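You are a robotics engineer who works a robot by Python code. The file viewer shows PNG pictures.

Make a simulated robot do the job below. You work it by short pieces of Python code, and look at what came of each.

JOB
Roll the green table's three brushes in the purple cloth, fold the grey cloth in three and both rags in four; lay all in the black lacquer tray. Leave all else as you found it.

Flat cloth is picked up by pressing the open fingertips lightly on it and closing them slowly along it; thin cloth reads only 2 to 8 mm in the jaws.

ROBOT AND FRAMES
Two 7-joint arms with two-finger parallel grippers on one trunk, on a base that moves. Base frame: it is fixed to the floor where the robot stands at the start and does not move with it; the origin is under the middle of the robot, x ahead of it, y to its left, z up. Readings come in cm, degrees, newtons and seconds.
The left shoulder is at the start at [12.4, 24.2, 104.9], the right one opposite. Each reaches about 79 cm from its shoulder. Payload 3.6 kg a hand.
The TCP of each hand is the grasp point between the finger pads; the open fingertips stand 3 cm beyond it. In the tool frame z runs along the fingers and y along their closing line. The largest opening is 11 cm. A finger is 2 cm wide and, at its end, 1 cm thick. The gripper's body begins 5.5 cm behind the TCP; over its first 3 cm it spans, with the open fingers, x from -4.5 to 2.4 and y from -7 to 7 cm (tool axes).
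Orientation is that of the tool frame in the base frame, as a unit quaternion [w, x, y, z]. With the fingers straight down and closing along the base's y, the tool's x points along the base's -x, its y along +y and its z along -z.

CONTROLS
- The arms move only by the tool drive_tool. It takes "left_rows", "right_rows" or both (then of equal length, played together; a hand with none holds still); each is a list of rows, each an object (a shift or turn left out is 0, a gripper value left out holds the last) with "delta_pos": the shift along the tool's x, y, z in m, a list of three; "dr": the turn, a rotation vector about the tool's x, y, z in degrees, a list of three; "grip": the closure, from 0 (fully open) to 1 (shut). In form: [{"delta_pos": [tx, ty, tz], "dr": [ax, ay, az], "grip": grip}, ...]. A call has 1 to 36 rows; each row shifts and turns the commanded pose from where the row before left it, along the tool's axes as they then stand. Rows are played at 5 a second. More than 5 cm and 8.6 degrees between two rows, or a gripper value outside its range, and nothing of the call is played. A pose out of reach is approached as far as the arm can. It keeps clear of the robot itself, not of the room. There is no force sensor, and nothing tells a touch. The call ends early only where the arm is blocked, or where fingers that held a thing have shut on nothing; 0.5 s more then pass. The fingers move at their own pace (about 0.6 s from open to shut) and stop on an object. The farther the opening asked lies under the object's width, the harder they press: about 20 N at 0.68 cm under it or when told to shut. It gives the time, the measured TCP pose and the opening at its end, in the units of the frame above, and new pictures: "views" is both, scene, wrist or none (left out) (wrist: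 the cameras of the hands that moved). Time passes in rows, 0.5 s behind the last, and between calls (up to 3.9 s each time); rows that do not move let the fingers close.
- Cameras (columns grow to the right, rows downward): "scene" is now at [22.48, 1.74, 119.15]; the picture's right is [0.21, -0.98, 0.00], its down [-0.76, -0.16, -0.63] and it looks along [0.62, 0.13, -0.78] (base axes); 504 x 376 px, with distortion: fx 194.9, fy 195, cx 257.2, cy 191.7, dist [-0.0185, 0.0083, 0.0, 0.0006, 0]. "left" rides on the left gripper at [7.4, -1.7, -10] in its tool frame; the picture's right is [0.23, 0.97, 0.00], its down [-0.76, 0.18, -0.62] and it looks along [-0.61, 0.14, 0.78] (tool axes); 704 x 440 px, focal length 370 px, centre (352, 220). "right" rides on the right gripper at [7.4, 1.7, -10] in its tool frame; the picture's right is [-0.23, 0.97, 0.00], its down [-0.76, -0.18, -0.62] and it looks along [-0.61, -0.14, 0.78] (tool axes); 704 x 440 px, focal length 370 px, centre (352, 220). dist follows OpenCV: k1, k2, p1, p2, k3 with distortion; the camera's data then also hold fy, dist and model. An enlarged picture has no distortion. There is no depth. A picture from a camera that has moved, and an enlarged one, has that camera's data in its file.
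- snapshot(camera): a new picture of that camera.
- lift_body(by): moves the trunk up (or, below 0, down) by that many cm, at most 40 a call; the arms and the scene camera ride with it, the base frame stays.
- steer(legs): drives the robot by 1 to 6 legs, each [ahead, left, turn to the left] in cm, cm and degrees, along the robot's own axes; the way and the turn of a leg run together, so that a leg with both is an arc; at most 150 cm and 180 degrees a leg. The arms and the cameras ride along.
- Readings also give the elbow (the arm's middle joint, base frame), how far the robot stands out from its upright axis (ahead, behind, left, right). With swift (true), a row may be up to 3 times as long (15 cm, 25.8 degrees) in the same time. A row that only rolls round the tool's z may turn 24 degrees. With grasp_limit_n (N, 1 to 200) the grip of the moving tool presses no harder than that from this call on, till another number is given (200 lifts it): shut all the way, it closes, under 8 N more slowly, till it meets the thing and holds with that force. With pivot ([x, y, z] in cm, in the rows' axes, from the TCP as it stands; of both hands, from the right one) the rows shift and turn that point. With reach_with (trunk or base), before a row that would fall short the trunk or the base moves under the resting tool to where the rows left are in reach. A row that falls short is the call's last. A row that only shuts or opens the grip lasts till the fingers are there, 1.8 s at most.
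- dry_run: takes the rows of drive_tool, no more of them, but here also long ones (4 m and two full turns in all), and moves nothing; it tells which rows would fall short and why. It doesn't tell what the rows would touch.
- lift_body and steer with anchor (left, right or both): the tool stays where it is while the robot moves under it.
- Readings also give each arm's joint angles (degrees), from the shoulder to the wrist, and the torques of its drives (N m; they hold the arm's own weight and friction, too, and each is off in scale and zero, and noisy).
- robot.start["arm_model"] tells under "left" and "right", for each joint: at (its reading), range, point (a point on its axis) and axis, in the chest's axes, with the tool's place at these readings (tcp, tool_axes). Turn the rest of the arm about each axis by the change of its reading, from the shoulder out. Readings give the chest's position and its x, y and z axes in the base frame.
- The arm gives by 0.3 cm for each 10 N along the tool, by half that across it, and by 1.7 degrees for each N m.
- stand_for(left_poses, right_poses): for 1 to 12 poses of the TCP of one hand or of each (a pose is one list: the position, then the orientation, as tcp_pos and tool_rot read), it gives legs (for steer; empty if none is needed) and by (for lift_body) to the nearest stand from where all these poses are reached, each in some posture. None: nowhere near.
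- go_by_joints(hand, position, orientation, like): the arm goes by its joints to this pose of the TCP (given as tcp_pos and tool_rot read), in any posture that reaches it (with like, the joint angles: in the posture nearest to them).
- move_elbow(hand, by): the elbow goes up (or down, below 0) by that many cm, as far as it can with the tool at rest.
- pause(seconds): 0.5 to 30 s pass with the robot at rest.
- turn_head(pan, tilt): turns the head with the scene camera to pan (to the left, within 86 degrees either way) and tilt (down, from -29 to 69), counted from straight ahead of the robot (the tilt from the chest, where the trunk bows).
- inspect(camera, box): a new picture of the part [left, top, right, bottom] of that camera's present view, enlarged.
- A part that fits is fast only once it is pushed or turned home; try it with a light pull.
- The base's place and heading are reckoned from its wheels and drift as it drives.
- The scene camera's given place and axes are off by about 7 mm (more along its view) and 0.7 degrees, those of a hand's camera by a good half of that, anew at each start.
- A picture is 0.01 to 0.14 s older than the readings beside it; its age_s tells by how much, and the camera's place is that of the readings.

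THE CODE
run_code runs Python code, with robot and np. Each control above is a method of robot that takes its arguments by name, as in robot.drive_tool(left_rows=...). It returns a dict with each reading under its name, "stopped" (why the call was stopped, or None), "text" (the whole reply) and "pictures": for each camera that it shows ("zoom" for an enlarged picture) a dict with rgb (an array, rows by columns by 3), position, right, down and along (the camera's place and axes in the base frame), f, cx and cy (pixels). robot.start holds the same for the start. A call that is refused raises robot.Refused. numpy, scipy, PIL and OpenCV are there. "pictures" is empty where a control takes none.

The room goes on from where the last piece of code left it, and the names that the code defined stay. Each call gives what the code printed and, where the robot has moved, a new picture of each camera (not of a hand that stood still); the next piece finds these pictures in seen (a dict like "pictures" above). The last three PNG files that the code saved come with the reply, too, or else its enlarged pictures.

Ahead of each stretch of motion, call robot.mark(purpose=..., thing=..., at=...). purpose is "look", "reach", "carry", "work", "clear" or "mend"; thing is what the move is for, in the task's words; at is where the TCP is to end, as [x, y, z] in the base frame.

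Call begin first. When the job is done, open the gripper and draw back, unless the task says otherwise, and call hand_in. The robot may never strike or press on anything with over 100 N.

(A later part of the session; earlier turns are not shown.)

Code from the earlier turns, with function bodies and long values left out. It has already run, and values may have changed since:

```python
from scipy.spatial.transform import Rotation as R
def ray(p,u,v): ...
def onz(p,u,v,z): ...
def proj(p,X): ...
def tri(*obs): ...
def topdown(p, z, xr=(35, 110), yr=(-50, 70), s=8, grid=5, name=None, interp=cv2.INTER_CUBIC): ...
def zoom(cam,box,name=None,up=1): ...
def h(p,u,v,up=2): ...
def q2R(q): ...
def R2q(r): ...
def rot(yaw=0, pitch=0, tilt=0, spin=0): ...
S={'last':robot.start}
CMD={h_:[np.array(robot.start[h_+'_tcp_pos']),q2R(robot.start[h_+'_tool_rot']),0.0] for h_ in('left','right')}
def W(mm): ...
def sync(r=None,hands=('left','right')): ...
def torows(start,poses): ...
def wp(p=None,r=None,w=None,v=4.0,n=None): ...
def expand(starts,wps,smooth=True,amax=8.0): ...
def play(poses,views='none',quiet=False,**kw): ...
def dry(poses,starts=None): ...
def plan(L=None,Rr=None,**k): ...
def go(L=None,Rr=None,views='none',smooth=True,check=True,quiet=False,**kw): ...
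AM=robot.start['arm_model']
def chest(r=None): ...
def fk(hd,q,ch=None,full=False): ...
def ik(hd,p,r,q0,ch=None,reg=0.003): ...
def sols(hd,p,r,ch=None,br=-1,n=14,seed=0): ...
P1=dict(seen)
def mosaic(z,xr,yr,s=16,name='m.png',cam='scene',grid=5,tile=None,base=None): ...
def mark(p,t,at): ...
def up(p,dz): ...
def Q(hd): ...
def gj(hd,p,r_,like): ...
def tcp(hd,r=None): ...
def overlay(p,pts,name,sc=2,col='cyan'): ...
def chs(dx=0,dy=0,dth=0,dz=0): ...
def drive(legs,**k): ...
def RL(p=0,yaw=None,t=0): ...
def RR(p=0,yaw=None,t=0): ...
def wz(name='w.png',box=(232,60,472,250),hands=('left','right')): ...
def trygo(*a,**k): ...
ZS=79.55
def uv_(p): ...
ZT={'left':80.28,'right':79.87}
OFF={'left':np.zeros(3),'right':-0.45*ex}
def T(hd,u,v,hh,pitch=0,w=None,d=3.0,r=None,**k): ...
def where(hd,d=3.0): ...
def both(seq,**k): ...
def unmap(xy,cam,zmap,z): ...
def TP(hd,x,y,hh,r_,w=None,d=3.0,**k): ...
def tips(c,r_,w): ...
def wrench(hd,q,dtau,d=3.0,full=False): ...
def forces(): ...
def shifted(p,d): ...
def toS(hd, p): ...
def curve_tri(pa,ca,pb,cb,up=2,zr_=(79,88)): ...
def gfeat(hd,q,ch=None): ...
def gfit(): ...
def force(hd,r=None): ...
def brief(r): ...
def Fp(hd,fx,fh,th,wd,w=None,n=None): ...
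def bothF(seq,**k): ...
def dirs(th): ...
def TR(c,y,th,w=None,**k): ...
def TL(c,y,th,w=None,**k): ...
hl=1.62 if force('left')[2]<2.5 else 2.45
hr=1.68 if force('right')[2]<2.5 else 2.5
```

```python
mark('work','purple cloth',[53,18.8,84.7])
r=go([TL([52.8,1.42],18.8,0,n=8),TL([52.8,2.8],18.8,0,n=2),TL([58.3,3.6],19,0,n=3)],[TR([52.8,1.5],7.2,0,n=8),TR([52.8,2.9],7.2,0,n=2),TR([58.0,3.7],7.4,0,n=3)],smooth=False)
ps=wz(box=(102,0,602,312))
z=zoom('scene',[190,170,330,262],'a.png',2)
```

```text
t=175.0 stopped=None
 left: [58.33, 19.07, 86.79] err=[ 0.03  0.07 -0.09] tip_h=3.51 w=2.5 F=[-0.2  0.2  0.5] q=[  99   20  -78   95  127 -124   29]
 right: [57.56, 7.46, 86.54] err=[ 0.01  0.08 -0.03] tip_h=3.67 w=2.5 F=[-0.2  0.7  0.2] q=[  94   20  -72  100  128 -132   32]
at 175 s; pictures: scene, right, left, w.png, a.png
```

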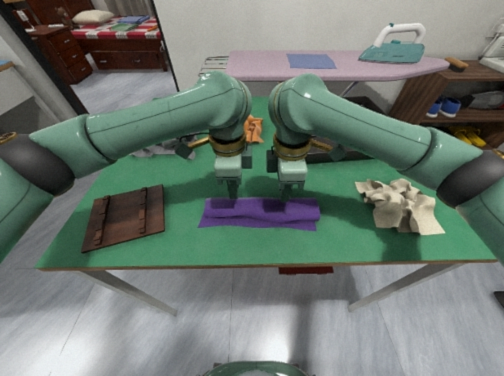

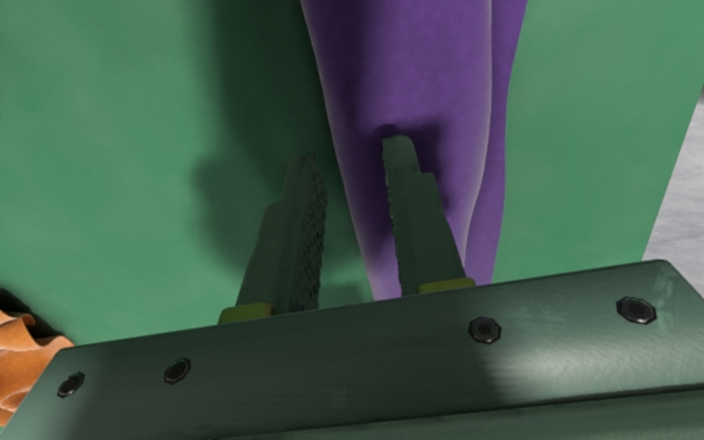

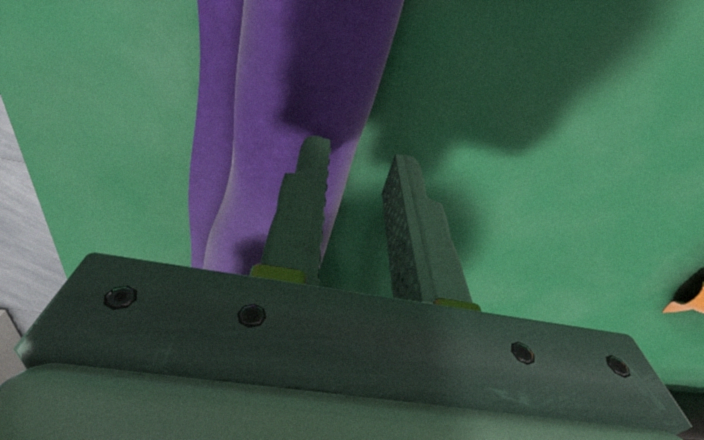

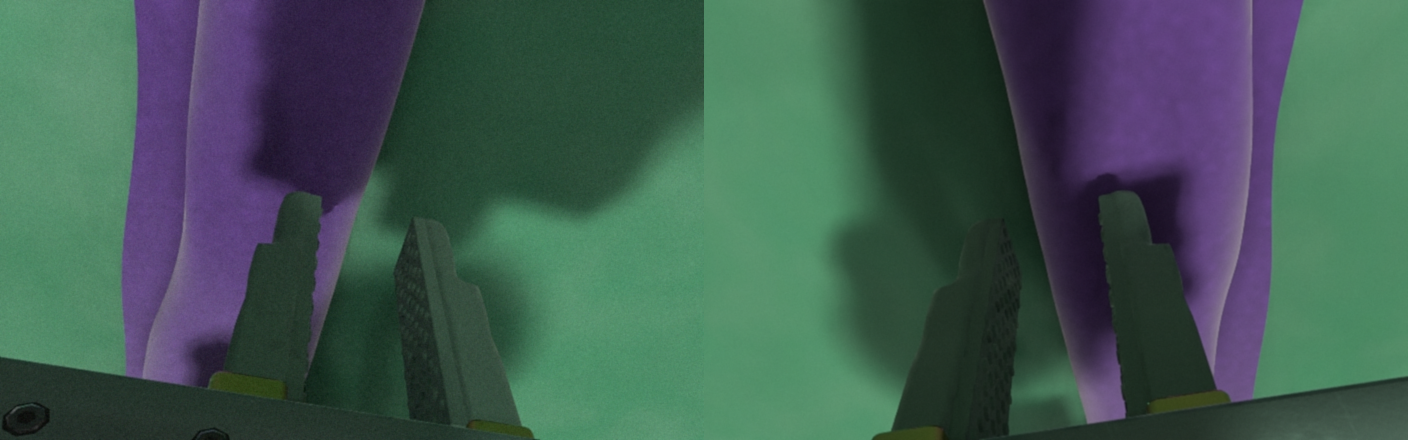

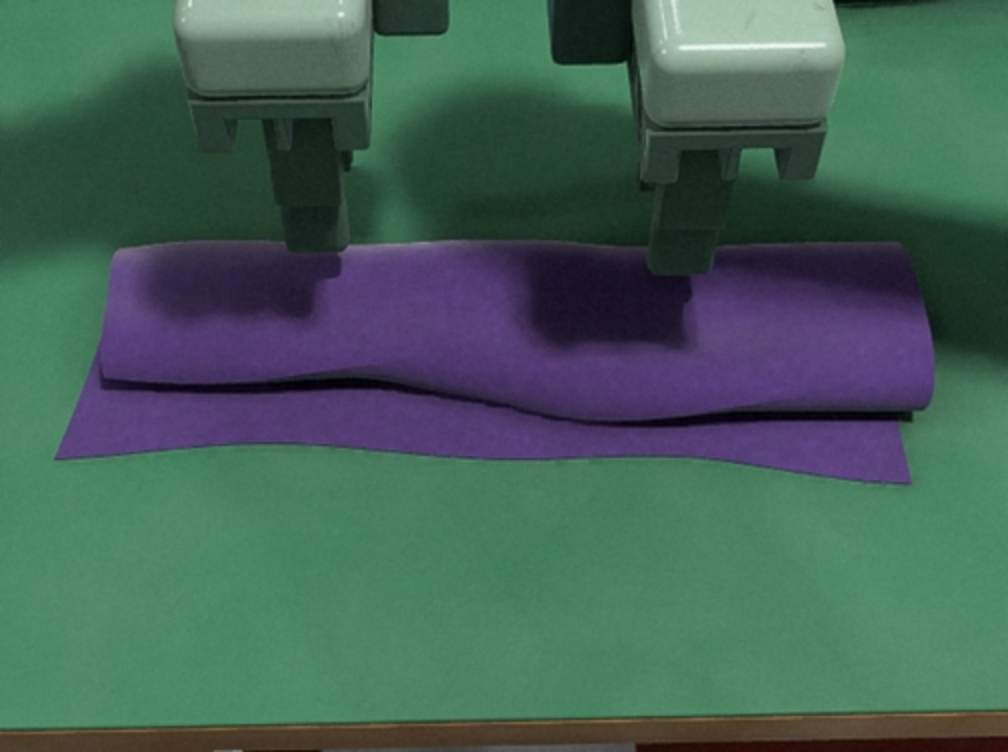

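```python
print('front',[onz(*h(z,*a),ZS+0.8).round(1) for a in((105,378),(330,375),(610,420),(690,416),(930,407))])
print('rear',[onz(*h(z,*a),ZS+1.4).round(1) for a in((115,250),(270,241),(480,240),(640,246),(900,242))])
print('edge',[onz(*h(z,*a),ZS+.1).round(1) for a in((55,459),(300,444),(520,460),(690,457),(910,484))])
mark('work','purple cloth',[50.5,18.6,84.8])
r=go([TL([58.4,1.52],19,0,n=3),TL([50.2,1.5],18.6,0,n=11),TL([50.2,2.9],18.6,0,n=2),TL([51.5,3.8],19.2,0,6.8,n=3)],[TR([58.4,1.58],7.4,0,n=3),TR([50.8,1.58],7.1,0,n=11),TR([50.8,3.0],7.1,0,n=2),TR([52,3.9],6.6,0,6.8,n=3)],smooth=False)
ps=wz(box=(102,0,602,312))
z=zoom('scene',[185,180,335,280],'a.png',2)
```

```text
front [array([52.7, 25.7, 80.4]), array([53.2, 18.3, 80.4]), array([52. ,  9.1, 80.4]), array([52.3,  6.5, 80.4]), array([53.1, -1.3, 80.4])]
rear [array([57.5, 26.3, 81. ]), array([58.2, 21. , 81. ]), array([58.7, 13.7, 81. ]), array([58.7,  8.1, 81. ]), array([59.4, -1. , 81. ])]
edge [array([50. , 26.8, 79.6]), array([51. , 19.1, 79.6]), array([50.8, 11.9, 79.6]), array([51.2,  6.5, 79.6]), array([50.6, -0.4, 79.6])]
t=179.4 stopped=None
 left: [51.48, 19.24, 87.1] err=[-0.02  0.04  0.02] tip_h=3.82 w=6.79 F=[-0.3  0.8 -0.3] q=[ 100   24  -80  112  129 -123   41]
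 right: [51.53, 6.6, 86.8] err=[-0.02  0.02  0.03] tip_h=3.93 w=6.84 F=[-0.5  0.2 -0.4] q=[  95   24  -75  114  130 -130   43]
at 179 s; pictures: scene, right, left, w.png, a.png
```

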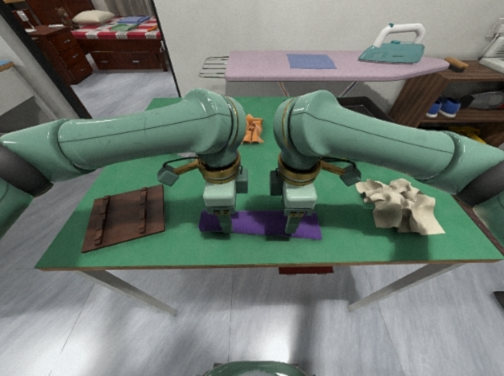

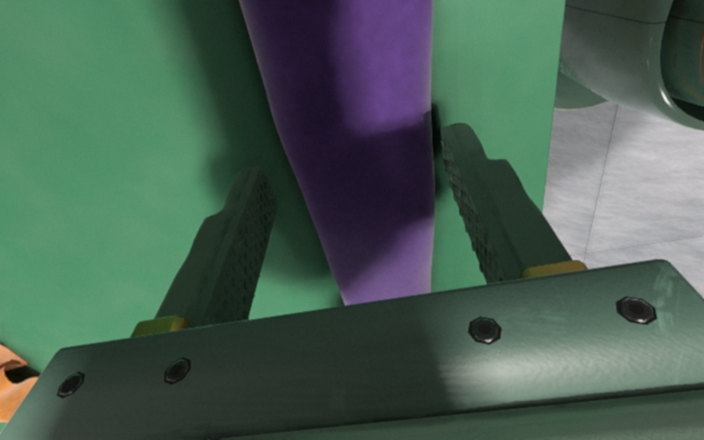

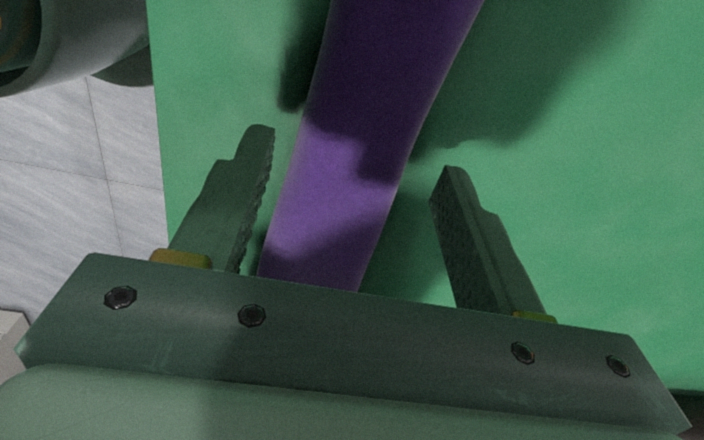

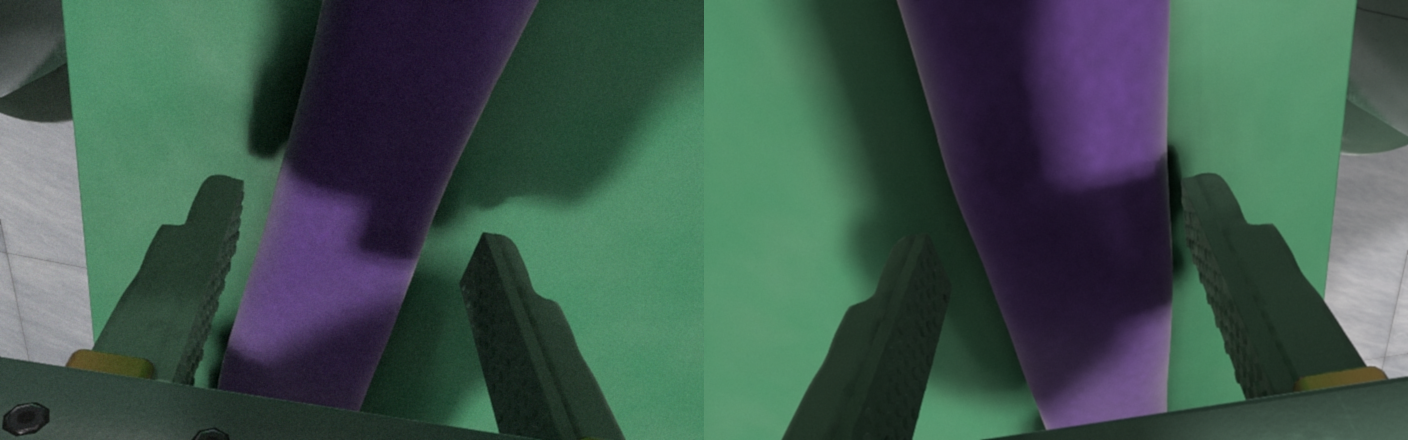

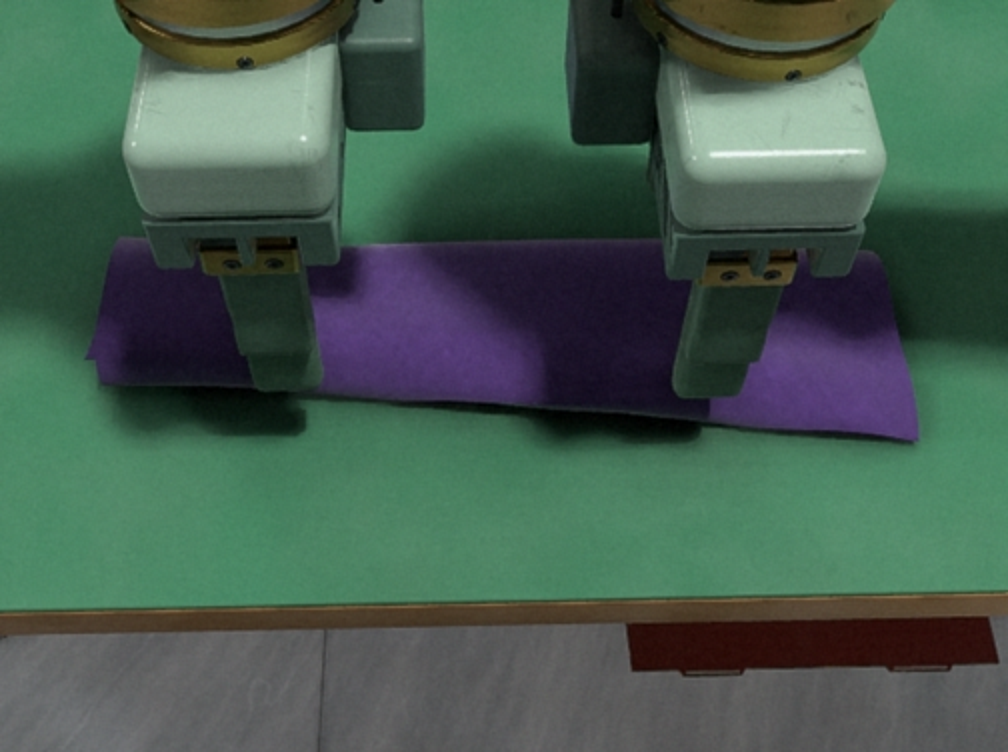

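```python
print('front',[onz(*h(z,*a),ZS+0.7).round(1) for a in((100,383),(330,397),(510,405),(740,423),(916,440))])
print('rear',[onz(*h(z,*a),ZS+1.4).round(1) for a in((120,238),(400,243),(510,240),(650,238),(875,255))])
print('legs',onz(P1['scene'],172,281,0),onz(P1['scene'],340,305,0))
pb=seen['right']
print('base',[[onz(pb,*a,zz).round(0) for zz in(20,40,60)] for a in((562,60),(600,108),(632,90),(645,150))])
pn=robot.snapshot(camera='scene')['pictures']['scene']
zt=zoom('scene',[275,85,425,197],'a.png',2)
zb=zoom('left',[0,0,240,150],'b.png',1)
for bx,pt in((16,50),(19,45),(20,35)):
    ch=chs(0,0,0);c,A=ch;ch=(c+np.array([bx-5.7,0-10.7,0]),A)
    rr_=RR(pt,10);q,e=ik('right',np.array([103,-11.5,82.5])-3*rr_.apply([0,0,1]),rr_,np.array([90,15,-65,50,70,-100,0.]),ch);print(bx,pt,q.round(),round(e,2))
```

```text
front [array([48.8, 25.9, 80.2]), array([48.7, 18.1, 80.2]), array([48.8, 12.1, 80.2]), array([48.5,  4.6, 80.2]), array([48.2, -1.1, 80.2])]
rear [array([54.2, 26.3, 81. ]), array([54.5, 16.3, 81. ]), array([54.9, 12.4, 81. ]), array([55.2,  7.4, 81. ]), array([55. , -0.5, 81. ])]
legs [42.   56.32  0.  ] [ 49.99 -37.83   0.  ]
base [[array([13., 26., 20.]), array([23., 19., 40.]), array([33., 12., 60.])], [array([ 3., 37., 20.]), array([15., 27., 40.]), array([28., 17., 60.])], [array([-2., 34., 20.]), array([11., 25., 40.]), array([25., 16., 60.])], [array([-10.,  49.,  20.]), array([ 6., 36., 40.]), array([22., 23., 60.])]]
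16 50 [ 91.  13. -69.  42.  59. -51. -48.] 0.0
19 45 [ 90.  17. -67.  53.  62. -63. -41.] 0.0
20 35 [ 93.  12. -62.  43.  71. -75. -47.] 0.0
at 179 s; pictures: a.png, b.png
```

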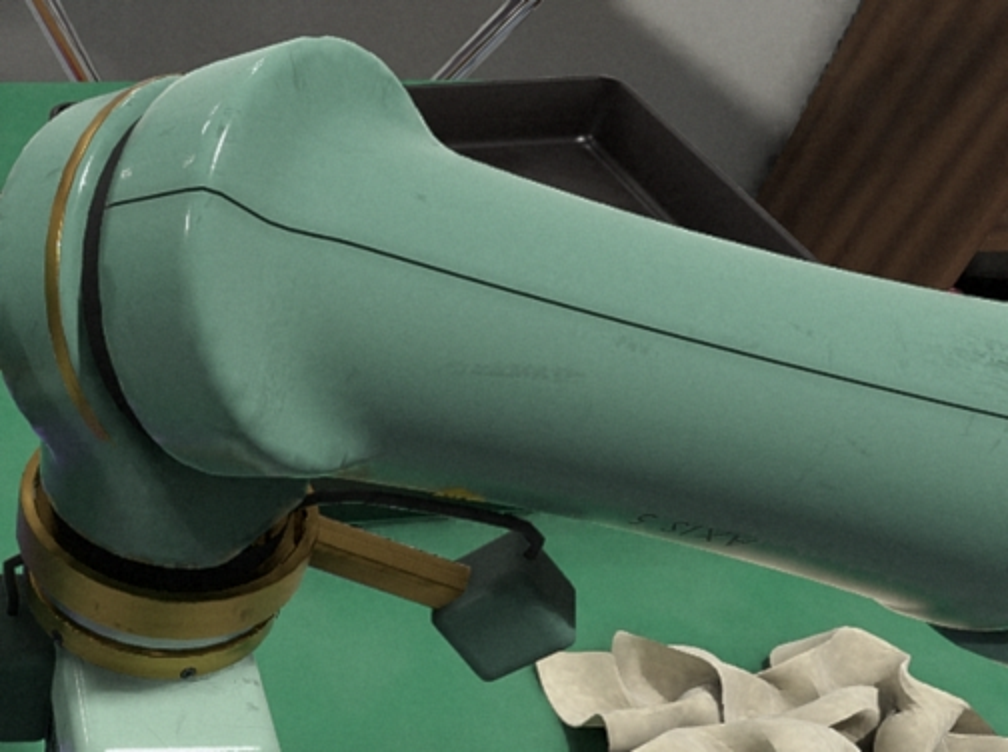

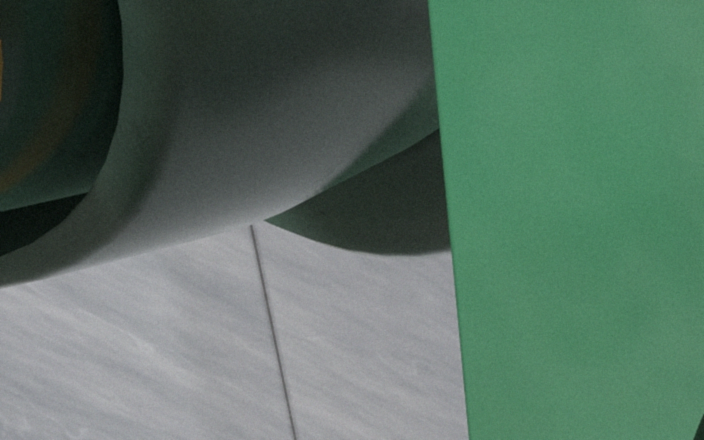

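```python
sync()
mark('reach','purple cloth',[51.4,12.2,83.4])
r=go([TL([52,9],30,5,6,n=4),TL([50,12],36,10,n=4)],[TR([51.85,4.0],8.5,0,7.6,n=4),TR([51.85,2.6],12.2,0,n=4)],quiet=True)
r=trygo(None,[TP('right',51.85,12.2,0.42,RR(0,2),n=3),TP('right',51.85,12.2,0.43,RR(0,2),4.8,n=4),TP('right',51.85,12.2,0.42,RR(0,2),3.4,n=3)],smooth=False)
ps=wz(box=(102,0,602,312),hands=('right',))
z=zoom('scene',[185,180,335,280],'a.png',2)
```

```text
t=185.3 stopped=None
 left: [49.46, 35.93, 95.2] err=[-0.02 -0.02 -0.03] tip_h=11.96 w=5.89 F=[-0.   0.2 -0.2] q=[ 108   57  -72  130  139 -128   30]
 right: [51.4, 12.2, 83.22] err=[-0.    0.02 -0.07] tip_h=0.35 w=3.91 F=[-0.5 -0.6 -0.9] q=[  91   14  -78  106  123 -127   45]
at 185 s; pictures: scene, right, left, w.png, a.png
```

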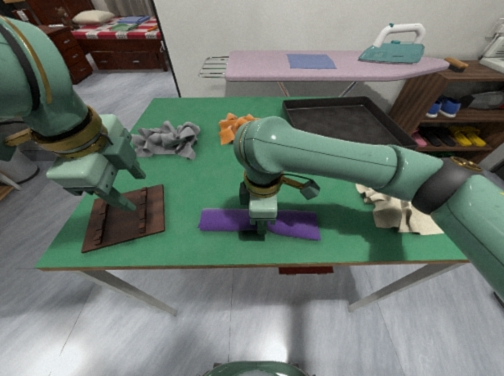

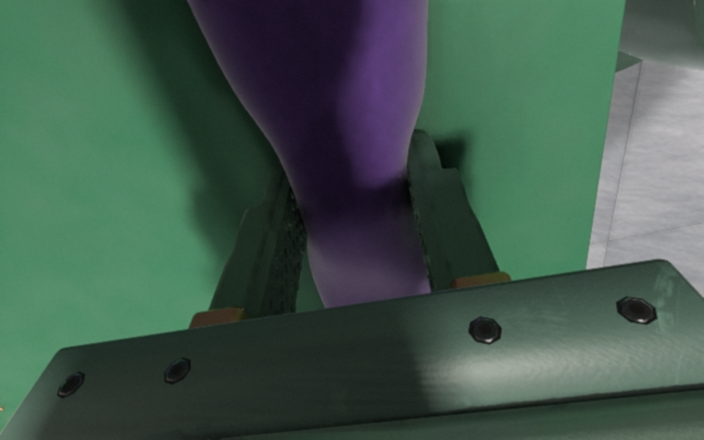

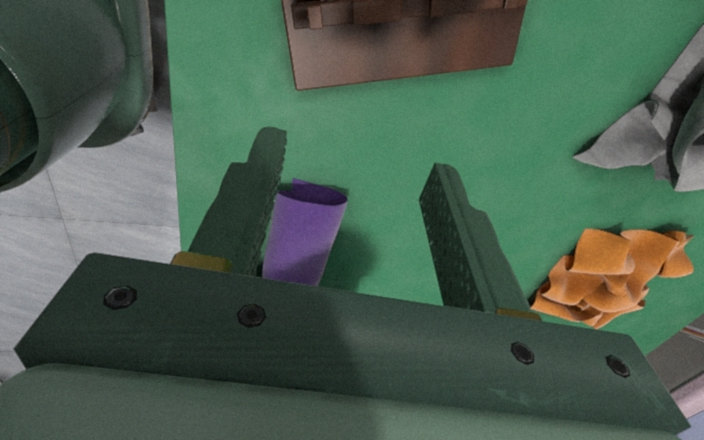

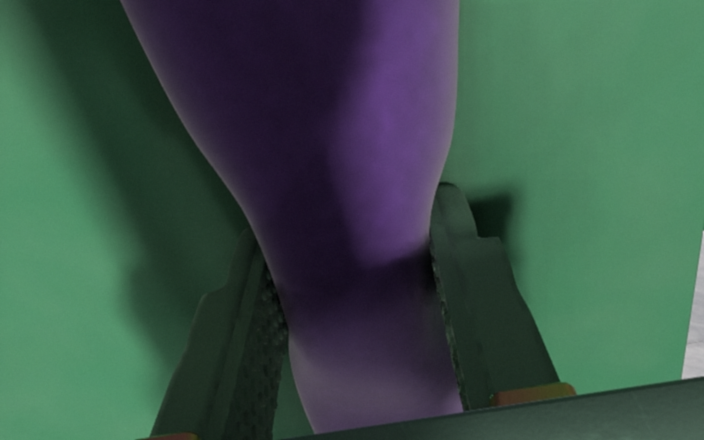

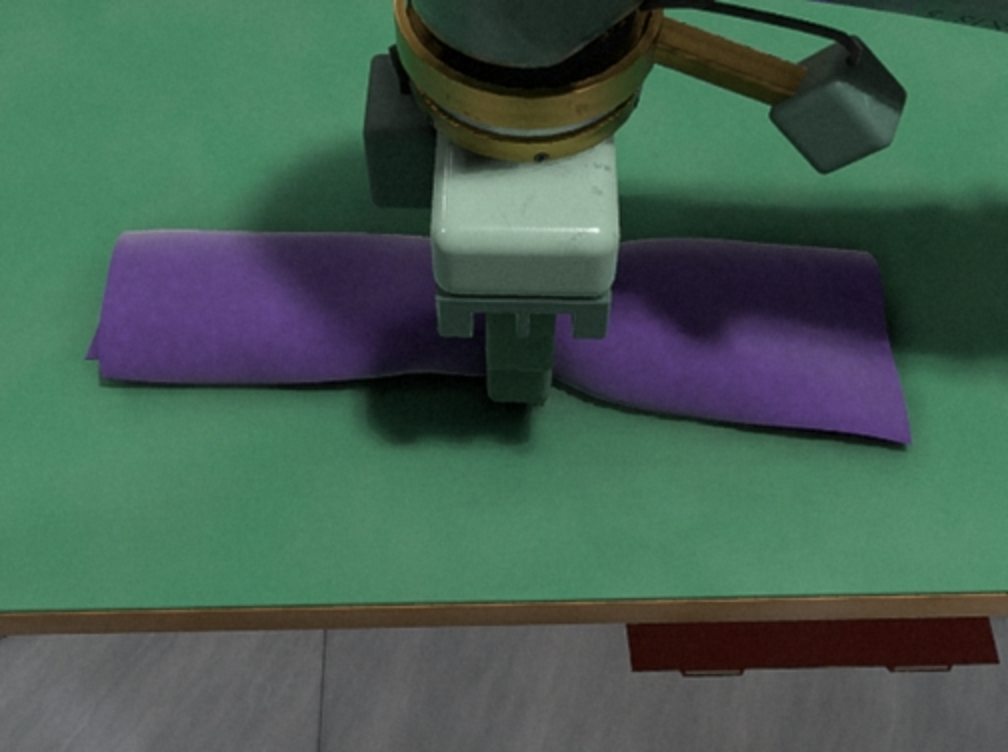

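```python
print(ZT, OFF)
p=robot.snapshot(camera='scene')['pictures']['scene']
from PIL import Image
Image.fromarray(p['rgb']).resize((1008,752),Image.LANCZOS).save('s.png')
```

```text
{'left': 80.28, 'right': 79.87} {'left': array([0., 0., 0.]), 'right': array([-0.45, -0.02, -0.  ])}
at 185 s; pictures: s.png
```

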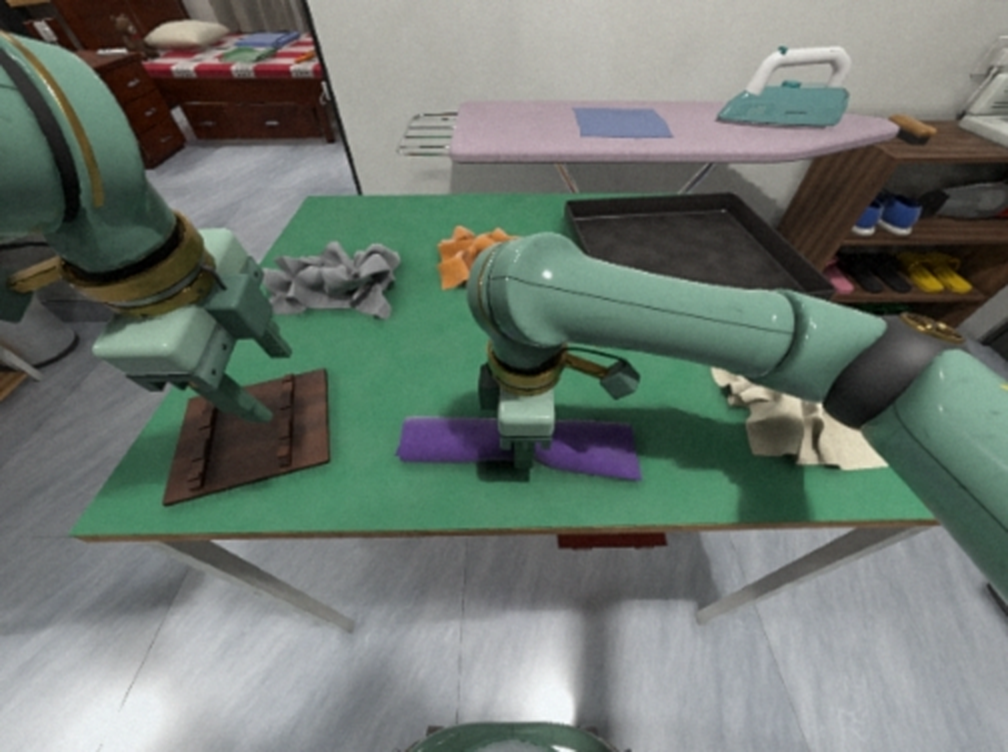

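```python
print(CMD['right'], tcp('right'))
p0=CMD['right'][0].copy()
mark('carry','purple cloth roll with brushes',p0+[0.5,0,8])
r=go(None,[wp(p0+[0,0,2],RR(0,2),None,v=1.0),wp(p0+[0.5,0,8],RR(0,2),None,v=2.0)],views='none')
a=robot.snapshot(camera='right')['pictures']['right'];b=robot.snapshot(camera='left')['pictures']['left']
Image.fromarray(np.hstack([b['rgb'],a['rgb']])).save('w.png')
z=zoom('scene',[170,150,350,285],'z.png',2)
```

```text
[array([51.4 , 12.18, 83.29]), Rotation.from_matrix(array([[ 0.03, -1.  ,  0.  ],
                            [-1.  , -0.03,  0.  ],
                            [-0.  ,  0.  , -1.  ]])), np.float64(0.6909090909090909)] (array([51.4 , 12.2 , 83.22]), Rotation.from_matrix(array([[ 0.04, -1.  , -0.01],
                            [-1.  , -0.04, -0.  ],
                            [ 0.  ,  0.01, -1.  ]])))
t=186.9 stopped=None
 left: [49.45, 35.93, 95.2] err=[-0.03 -0.02 -0.03] tip_h=11.96 w=5.89 F=[ 0.1  0.2 -0.2] q=[ 108   57  -72  130  139 -128   30]
 right: [51.94, 12.2, 91.22] err=[ 0.04  0.02 -0.07] tip_h=8.35 w=3.9 F=[-0.3 -0.2 -0.8] q=[ 104   14  -77  104  137 -129   47]
at 188 s; pictures: scene, right, w.png, z.png
```

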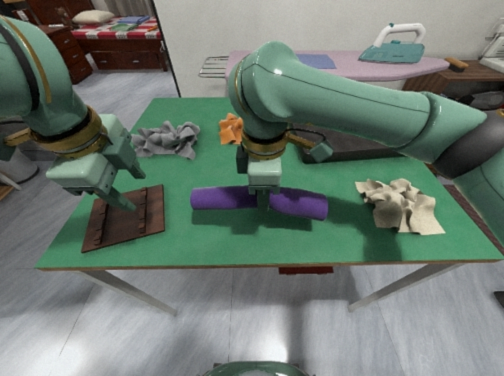

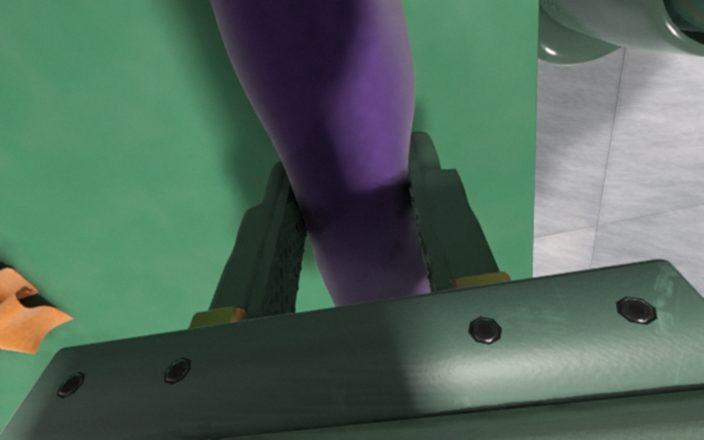

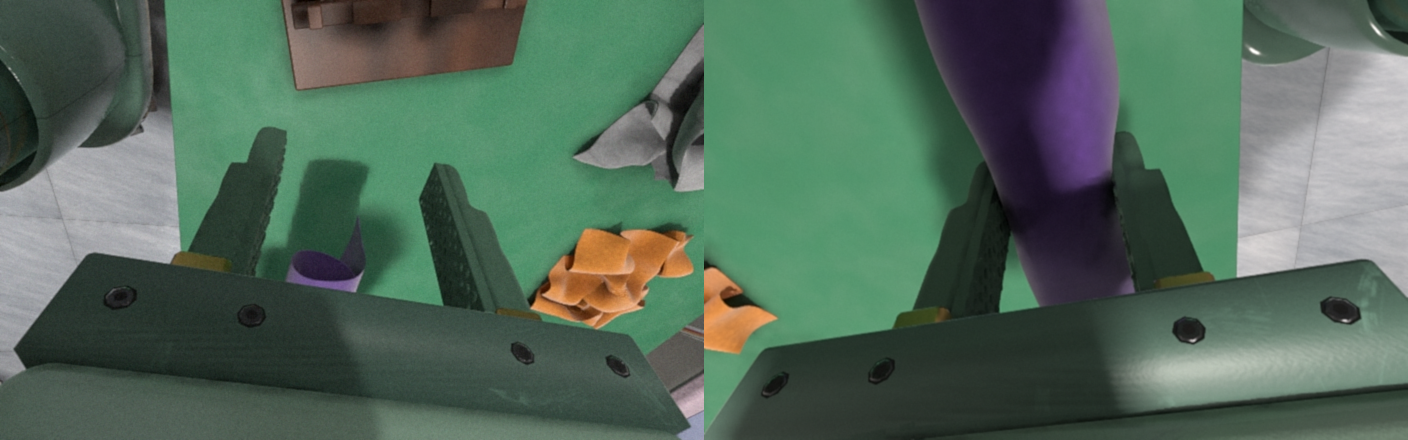

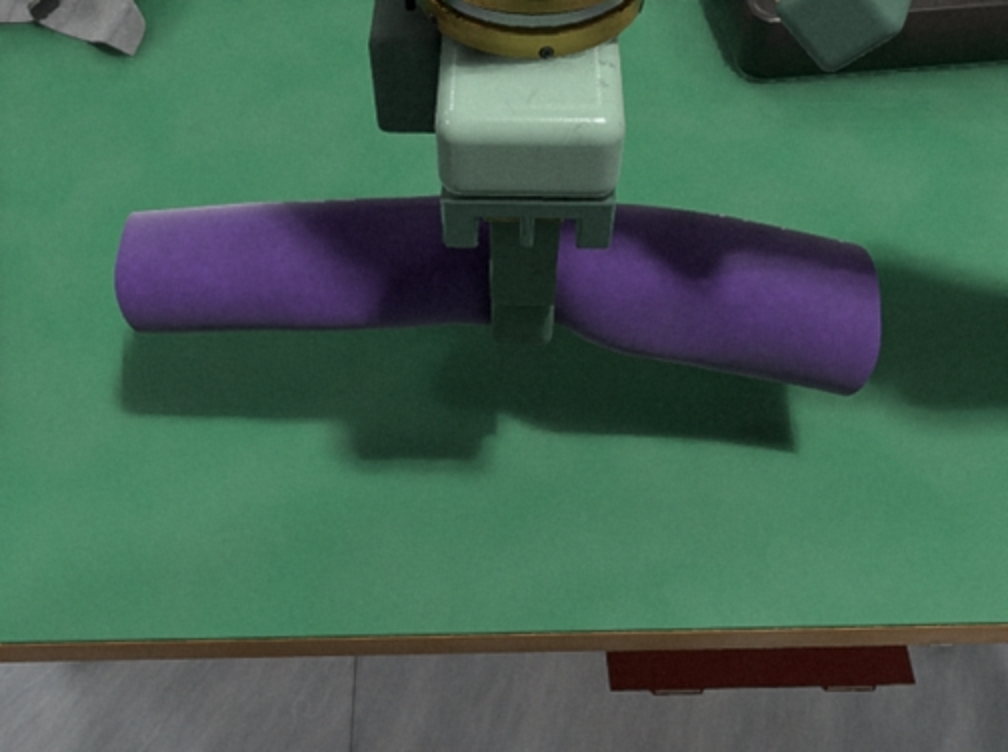

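```python
zl=zoom('left',[262,190,422,300],'z.png',2)
r=S['last'];print({k:r[k] for k in r if k not in('pictures','text')})
```

```text
{'stopped': None, 'clock': 186.9, 'left_tcp_pos': [49.45, 35.93, 95.2], 'left_tool_rot': [0.056, 0.674, 0.734, 0.063], 'left_grip_width': 5.89, 'left_joint angles': [107.9, 56.7, -71.6, 129.6, 138.8, -127.6, 29.6], 'left_joint torques': [10.73, 0.58, 6.46, -1.19, -0.13, -0.05, 0.04], 'left_elbow': [34.69, 61.01, 106.19], 'right_tcp_pos': [51.94, 12.2, 91.22], 'right_tool_rot': [0.004, 0.72, -0.694, 0.0], 'right_grip_width': 3.9, 'right_joint angles': [103.9, 13.9, -77.0, 104.1, 136.9, -129.1, 47.3], 'right_joint torques': [12.78, -0.61, 7.02, -1.26, 0.0, -0.1, 0.15], 'right_elbow': [50.5, -15.9, 103.99], "right joints allow a turn about the tool's z of": [180.0, -240.0], 'trunk travel left (down, up)': [-16.8, 59.5], 'robot x, y, heading': [5.65, 10.7, 3.1], 'stands out': [52.0, 32.0, 56.0, 35.0], 'chest position': [16.17, 11.16, 105.47], 'chest axes': [[0.9554, 0.0529, -0.2904], [-0.0553, 0.9985, -0.0001], [0.29, 0.0162, 0.9569]], 'head pan, tilt': [0.0, 50.0]}
at 188 s; pictures: z.png
```

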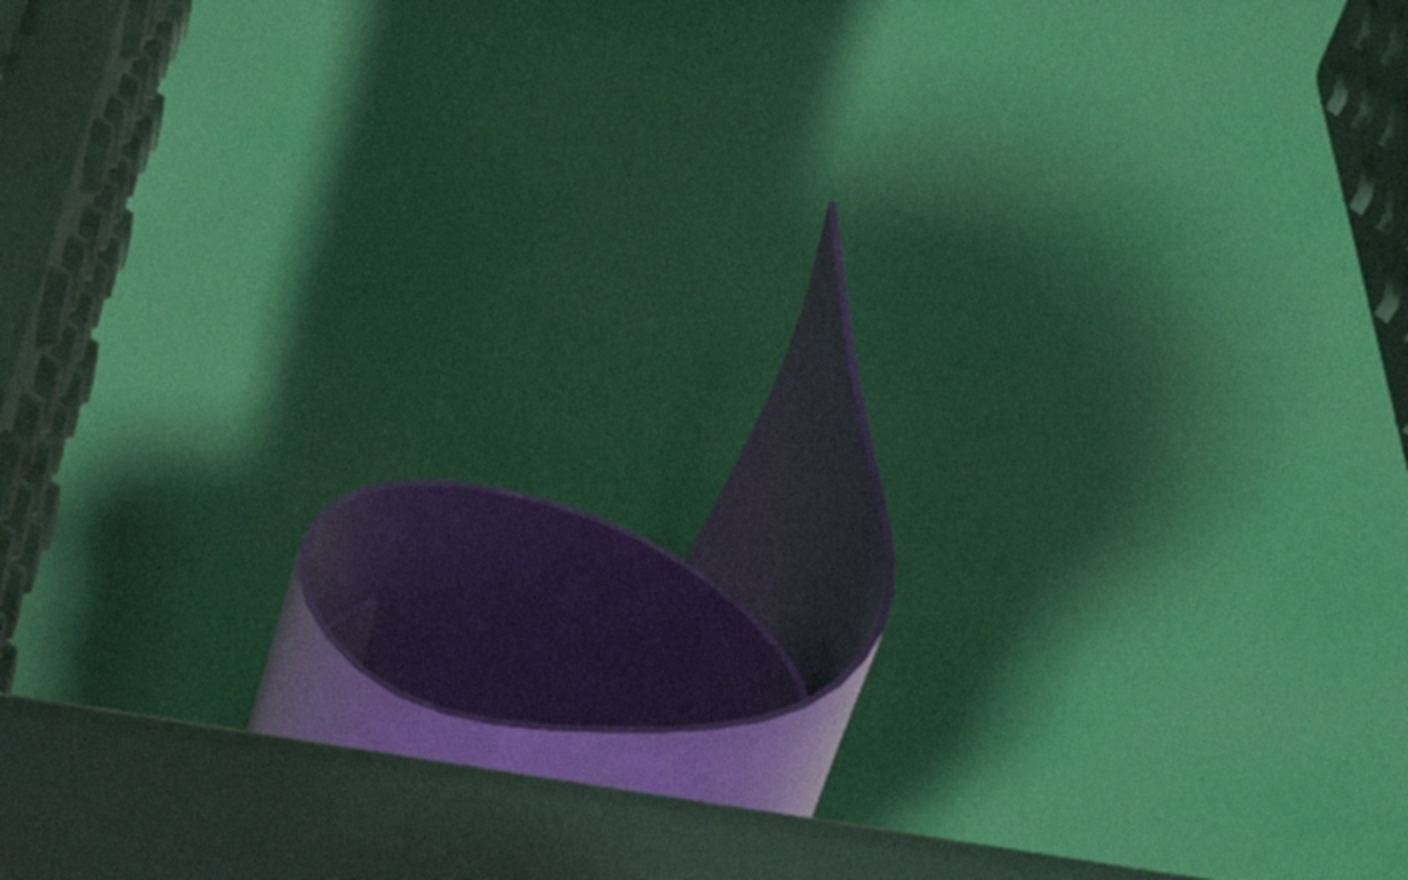

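```python
p=robot.snapshot(camera='scene')['pictures']['scene'];print(p['position'],p['along'],p['right'])
GA=zoom('scene',[124,108,208,171],'g1.png',2)
CA=zoom('scene',[348,165,452,243],'c1.png',2)
GL=zoom('left',[560,20,704,200],'g2.png',2)
OL=zoom('left',[520,215,704,330])
print(GA['rgb'].shape,GL['rgb'].shape)
```

```text
[ 28.39  11.83 119.3 ] [ 0.64  0.04 -0.77] [ 0.06 -1.    0.  ]
(376, 504, 3) (440, 704, 3)
at 188 s; pictures: g1.png, c1.png, g2.png
```

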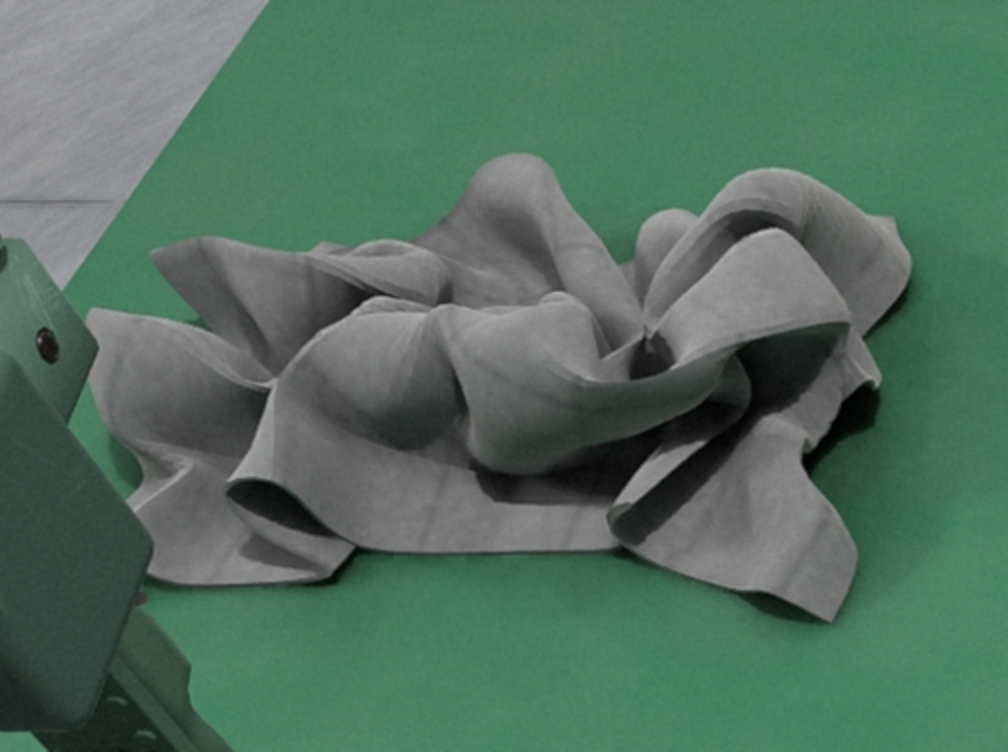

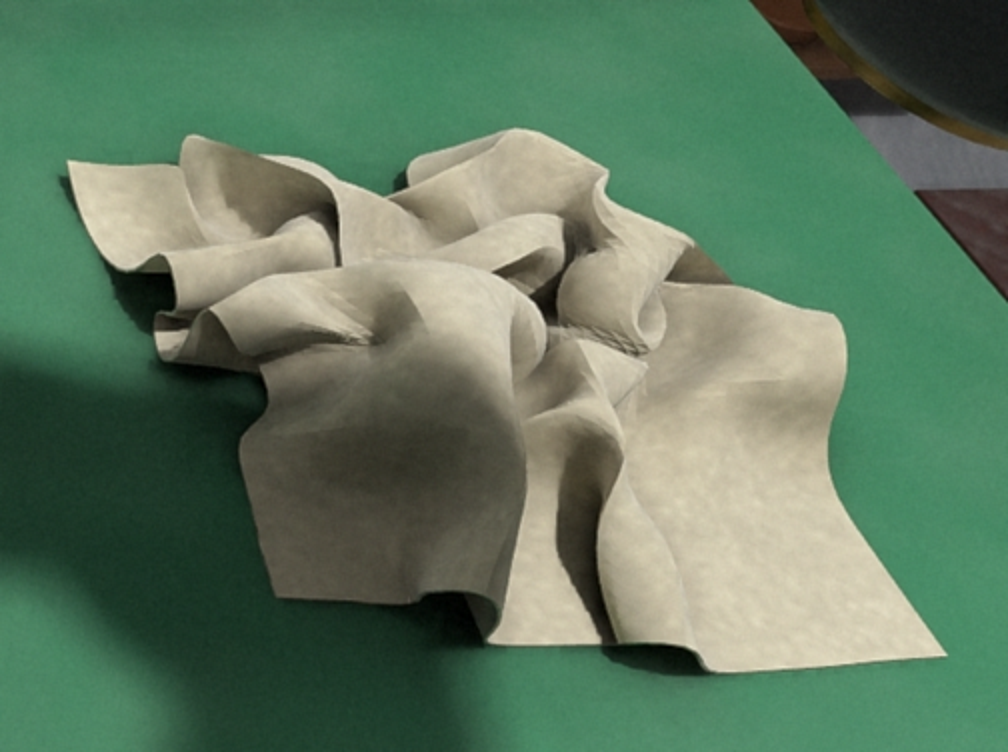

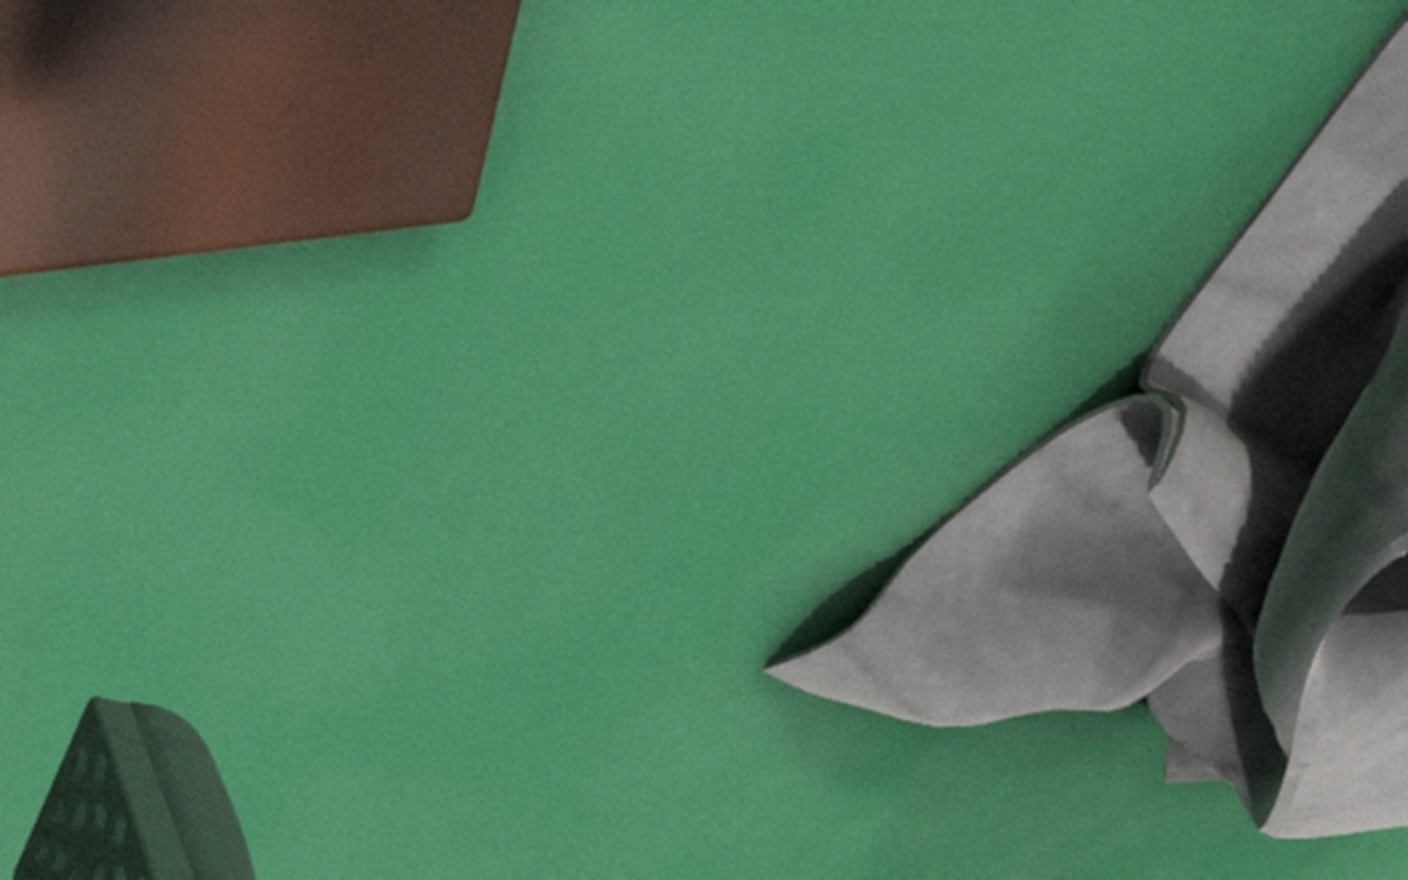

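```python
def chat(x,y,th,dz=0):
    bx,by,bt=S['last']['robot x, y, heading'];c,A=chest()
    Rz=R.from_euler('z',th-bt,degrees=True).as_matrix()
    return (Rz@(c-[bx,by,0])+np.array([x,y,dz]),Rz@A)
def marg(hd,q):
    rg=np.array(AM[hd]['range']);return np.minimum(q-rg[:,0],rg[:,1]-q)
print(np.array(AM['right']['range']).T)
for b in [(17,2,25),(17,5,25),(18,5,20),(16,2,30),(18,8,25),(19,0,10)]:
    for pit in (15,25,35):
        t=TP('right',104,-11.5,1.5,RR(pit,10));q,e=ik('right',t['p'],t['r'],np.array([95,20,-75,60,120,-110,20.]),chat(*b),reg=0.0005)
        print(b,pit,round(e,2),q.round(),marg('right',q).min().round())
```

```text
[[ -66.  -23. -147.    2. -164. -164. -172.]
 [ 170.  147.  147.  144.  164.  164.  172.]]
(17, 2, 25) 15 0.0 [101.  37. -75.  29. 103. -91. -56.] 27.0
(17, 2, 25) 25 0.0 [ 94.  49. -72.  55.  93. -81. -46.] 53.0
(17, 2, 25) 35 0.0 [ 90.  56. -73.  68.  82. -69. -40.] 66.0
(17, 5, 25) 15 0.0 [100.  40. -74.  30. 103. -91. -58.] 28.0
(17, 5, 25) 25 0.0 [ 93.  52. -70.  55.  94. -81. -49.] 53.0
(17, 5, 25) 35 0.0 [ 89.  59. -71.  68.  83. -68. -44.] 66.0
(18, 5, 20) 15 0.0 [102.  29. -76.  22. 103. -90. -61.] 20.0
(18, 5, 20) 25 0.0 [ 95.  44. -72.  52.  93. -81. -49.] 50.0
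(18, 5, 20) 35 0.0 [ 89.  51. -69.  66.  81. -70. -43.] 64.0
(16, 2, 30) 15 0.0 [ 99.  45. -73.  34. 103. -92. -55.] 32.0
(16, 2, 30) 25 0.0 [ 92.  56. -70.  57.  94. -81. -47.] 55.0
(16, 2, 30) 35 0.0 [ 88.  63. -72.  70.  83. -67. -41.] 68.0
(18, 8, 25) 15 0.0 [ 98.  46. -71.  38. 103. -93. -56.] 36.0
(18, 8, 25) 25 0.0 [ 91.  57. -69.  59.  95. -81. -50.] 57.0
(18, 8, 25) 35 0.0 [ 87.  64. -70.  71.  85. -67. -46.] 69.0
(19, 0, 10) 15 2.19 [102.   7. -66.  11.  89. -84. -62.] 9.0
(19, 0, 10) 25 0.0 [100.  14. -74.  27.  91. -78. -55.] 25.0
(19, 0, 10) 35 0.0 [ 94.  26. -72.  52.  77. -71. -42.] 49.0
at 188 s; pictures: none, as the robot has not moved
```

```python
def leg(x,y,th):
    bx,by,bt=S['last']['robot x, y, heading'];d=th-bt
    v=R.from_euler('z',-(bt+d/2),degrees=True).apply([x-bx,y-by,0])[:2]
    s=np.sinc(np.radians(d/2)/np.pi)
    return [float(v[0]/s),float(v[1]/s),float(d)]
t=TP('right',76,1.5,11.5,RR(10,10),None,v=3.0)
mark('carry','purple cloth roll with brushes',t['p'])
go(None,[wp([58,9.5,93.6],RR(3,4),None,v=2.0),t])
print(leg(17,12,25))
r=drive([leg(17,12,25)],anchor='right')
print(r['text'][:600])
Image.fromarray(r['pictures']['scene']['rgb']).resize((1008,752),Image.LANCZOS).save('s.png')
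```

```text
t=191.0 stopped=None
 left: [49.47, 35.92, 95.2] err=[-0.01 -0.03 -0.03] tip_h=11.96 w=5.89 F=[-0.   0.1 -0. ] q=[ 108   57  -72  130  139 -128   30]
 right: [75.1, 1.49, 94.27] err=[ 0.06  0.1  -0.05] tip_h=11.44 w=3.9 F=[ 0.4  0.6 -1. ] q=[  98   12  -52   60  108 -136   -8]
[11.395296373734025, -1.5034488794366538, 21.9]
None [17.52, 12.13, 25.3] [26.94, 16.56, 105.41]
t=196.5 stopped=None
 left: [48.5, 52.04, 95.26] err=[0. 0. 0.] tip_h=12.02 w=5.89 F=[-0.5  0.4  0.1] q=[ 108   57  -72  130  139 -128   30]
 right: [75.5, 1.76, 94.28] err=[0. 0. 0.] tip_h=11.45 w=3.9 F=[-0.4  0.4  0.3] q=[  92   69  -56  121  136 -134   23]
clock: 196.5
left_tcp_pos: [48.5, 52.04, 95.26]
left_tool_rot: [0.044, 0.521, 0.849, 0.073]
left_grip_width: 5.89
left_joint angles: [108.1, 56.8, -71.6, 129.6, 139.0, -127.7, 29.6]
left_joint torques: [10.77, 0.42, 6.35, -1.16, -0.21, -0.02, 0.05]
left_elbow: [25.39, 69.81, 106.2]
right_tcp_pos: [75.5, 1.76, 94.28]
right_tool_rot: [-0.066, 0.764, -0.639, 0.056]
right_grip_width: 3.9
right_joint angles: [92.1, 68.9, -56.1, 120.7, 136.1, -134.0, 23.0]
right_joint torques: [8.01, 2.64, 6.93, -1.36, -0.31, -0.03, 0.16]
right_elbow: [63.1, -24.31, 102.99]
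trunk travel left (down, up): [-16.7, 59.6
at 197 s; pictures: scene, right, left, s.png
```

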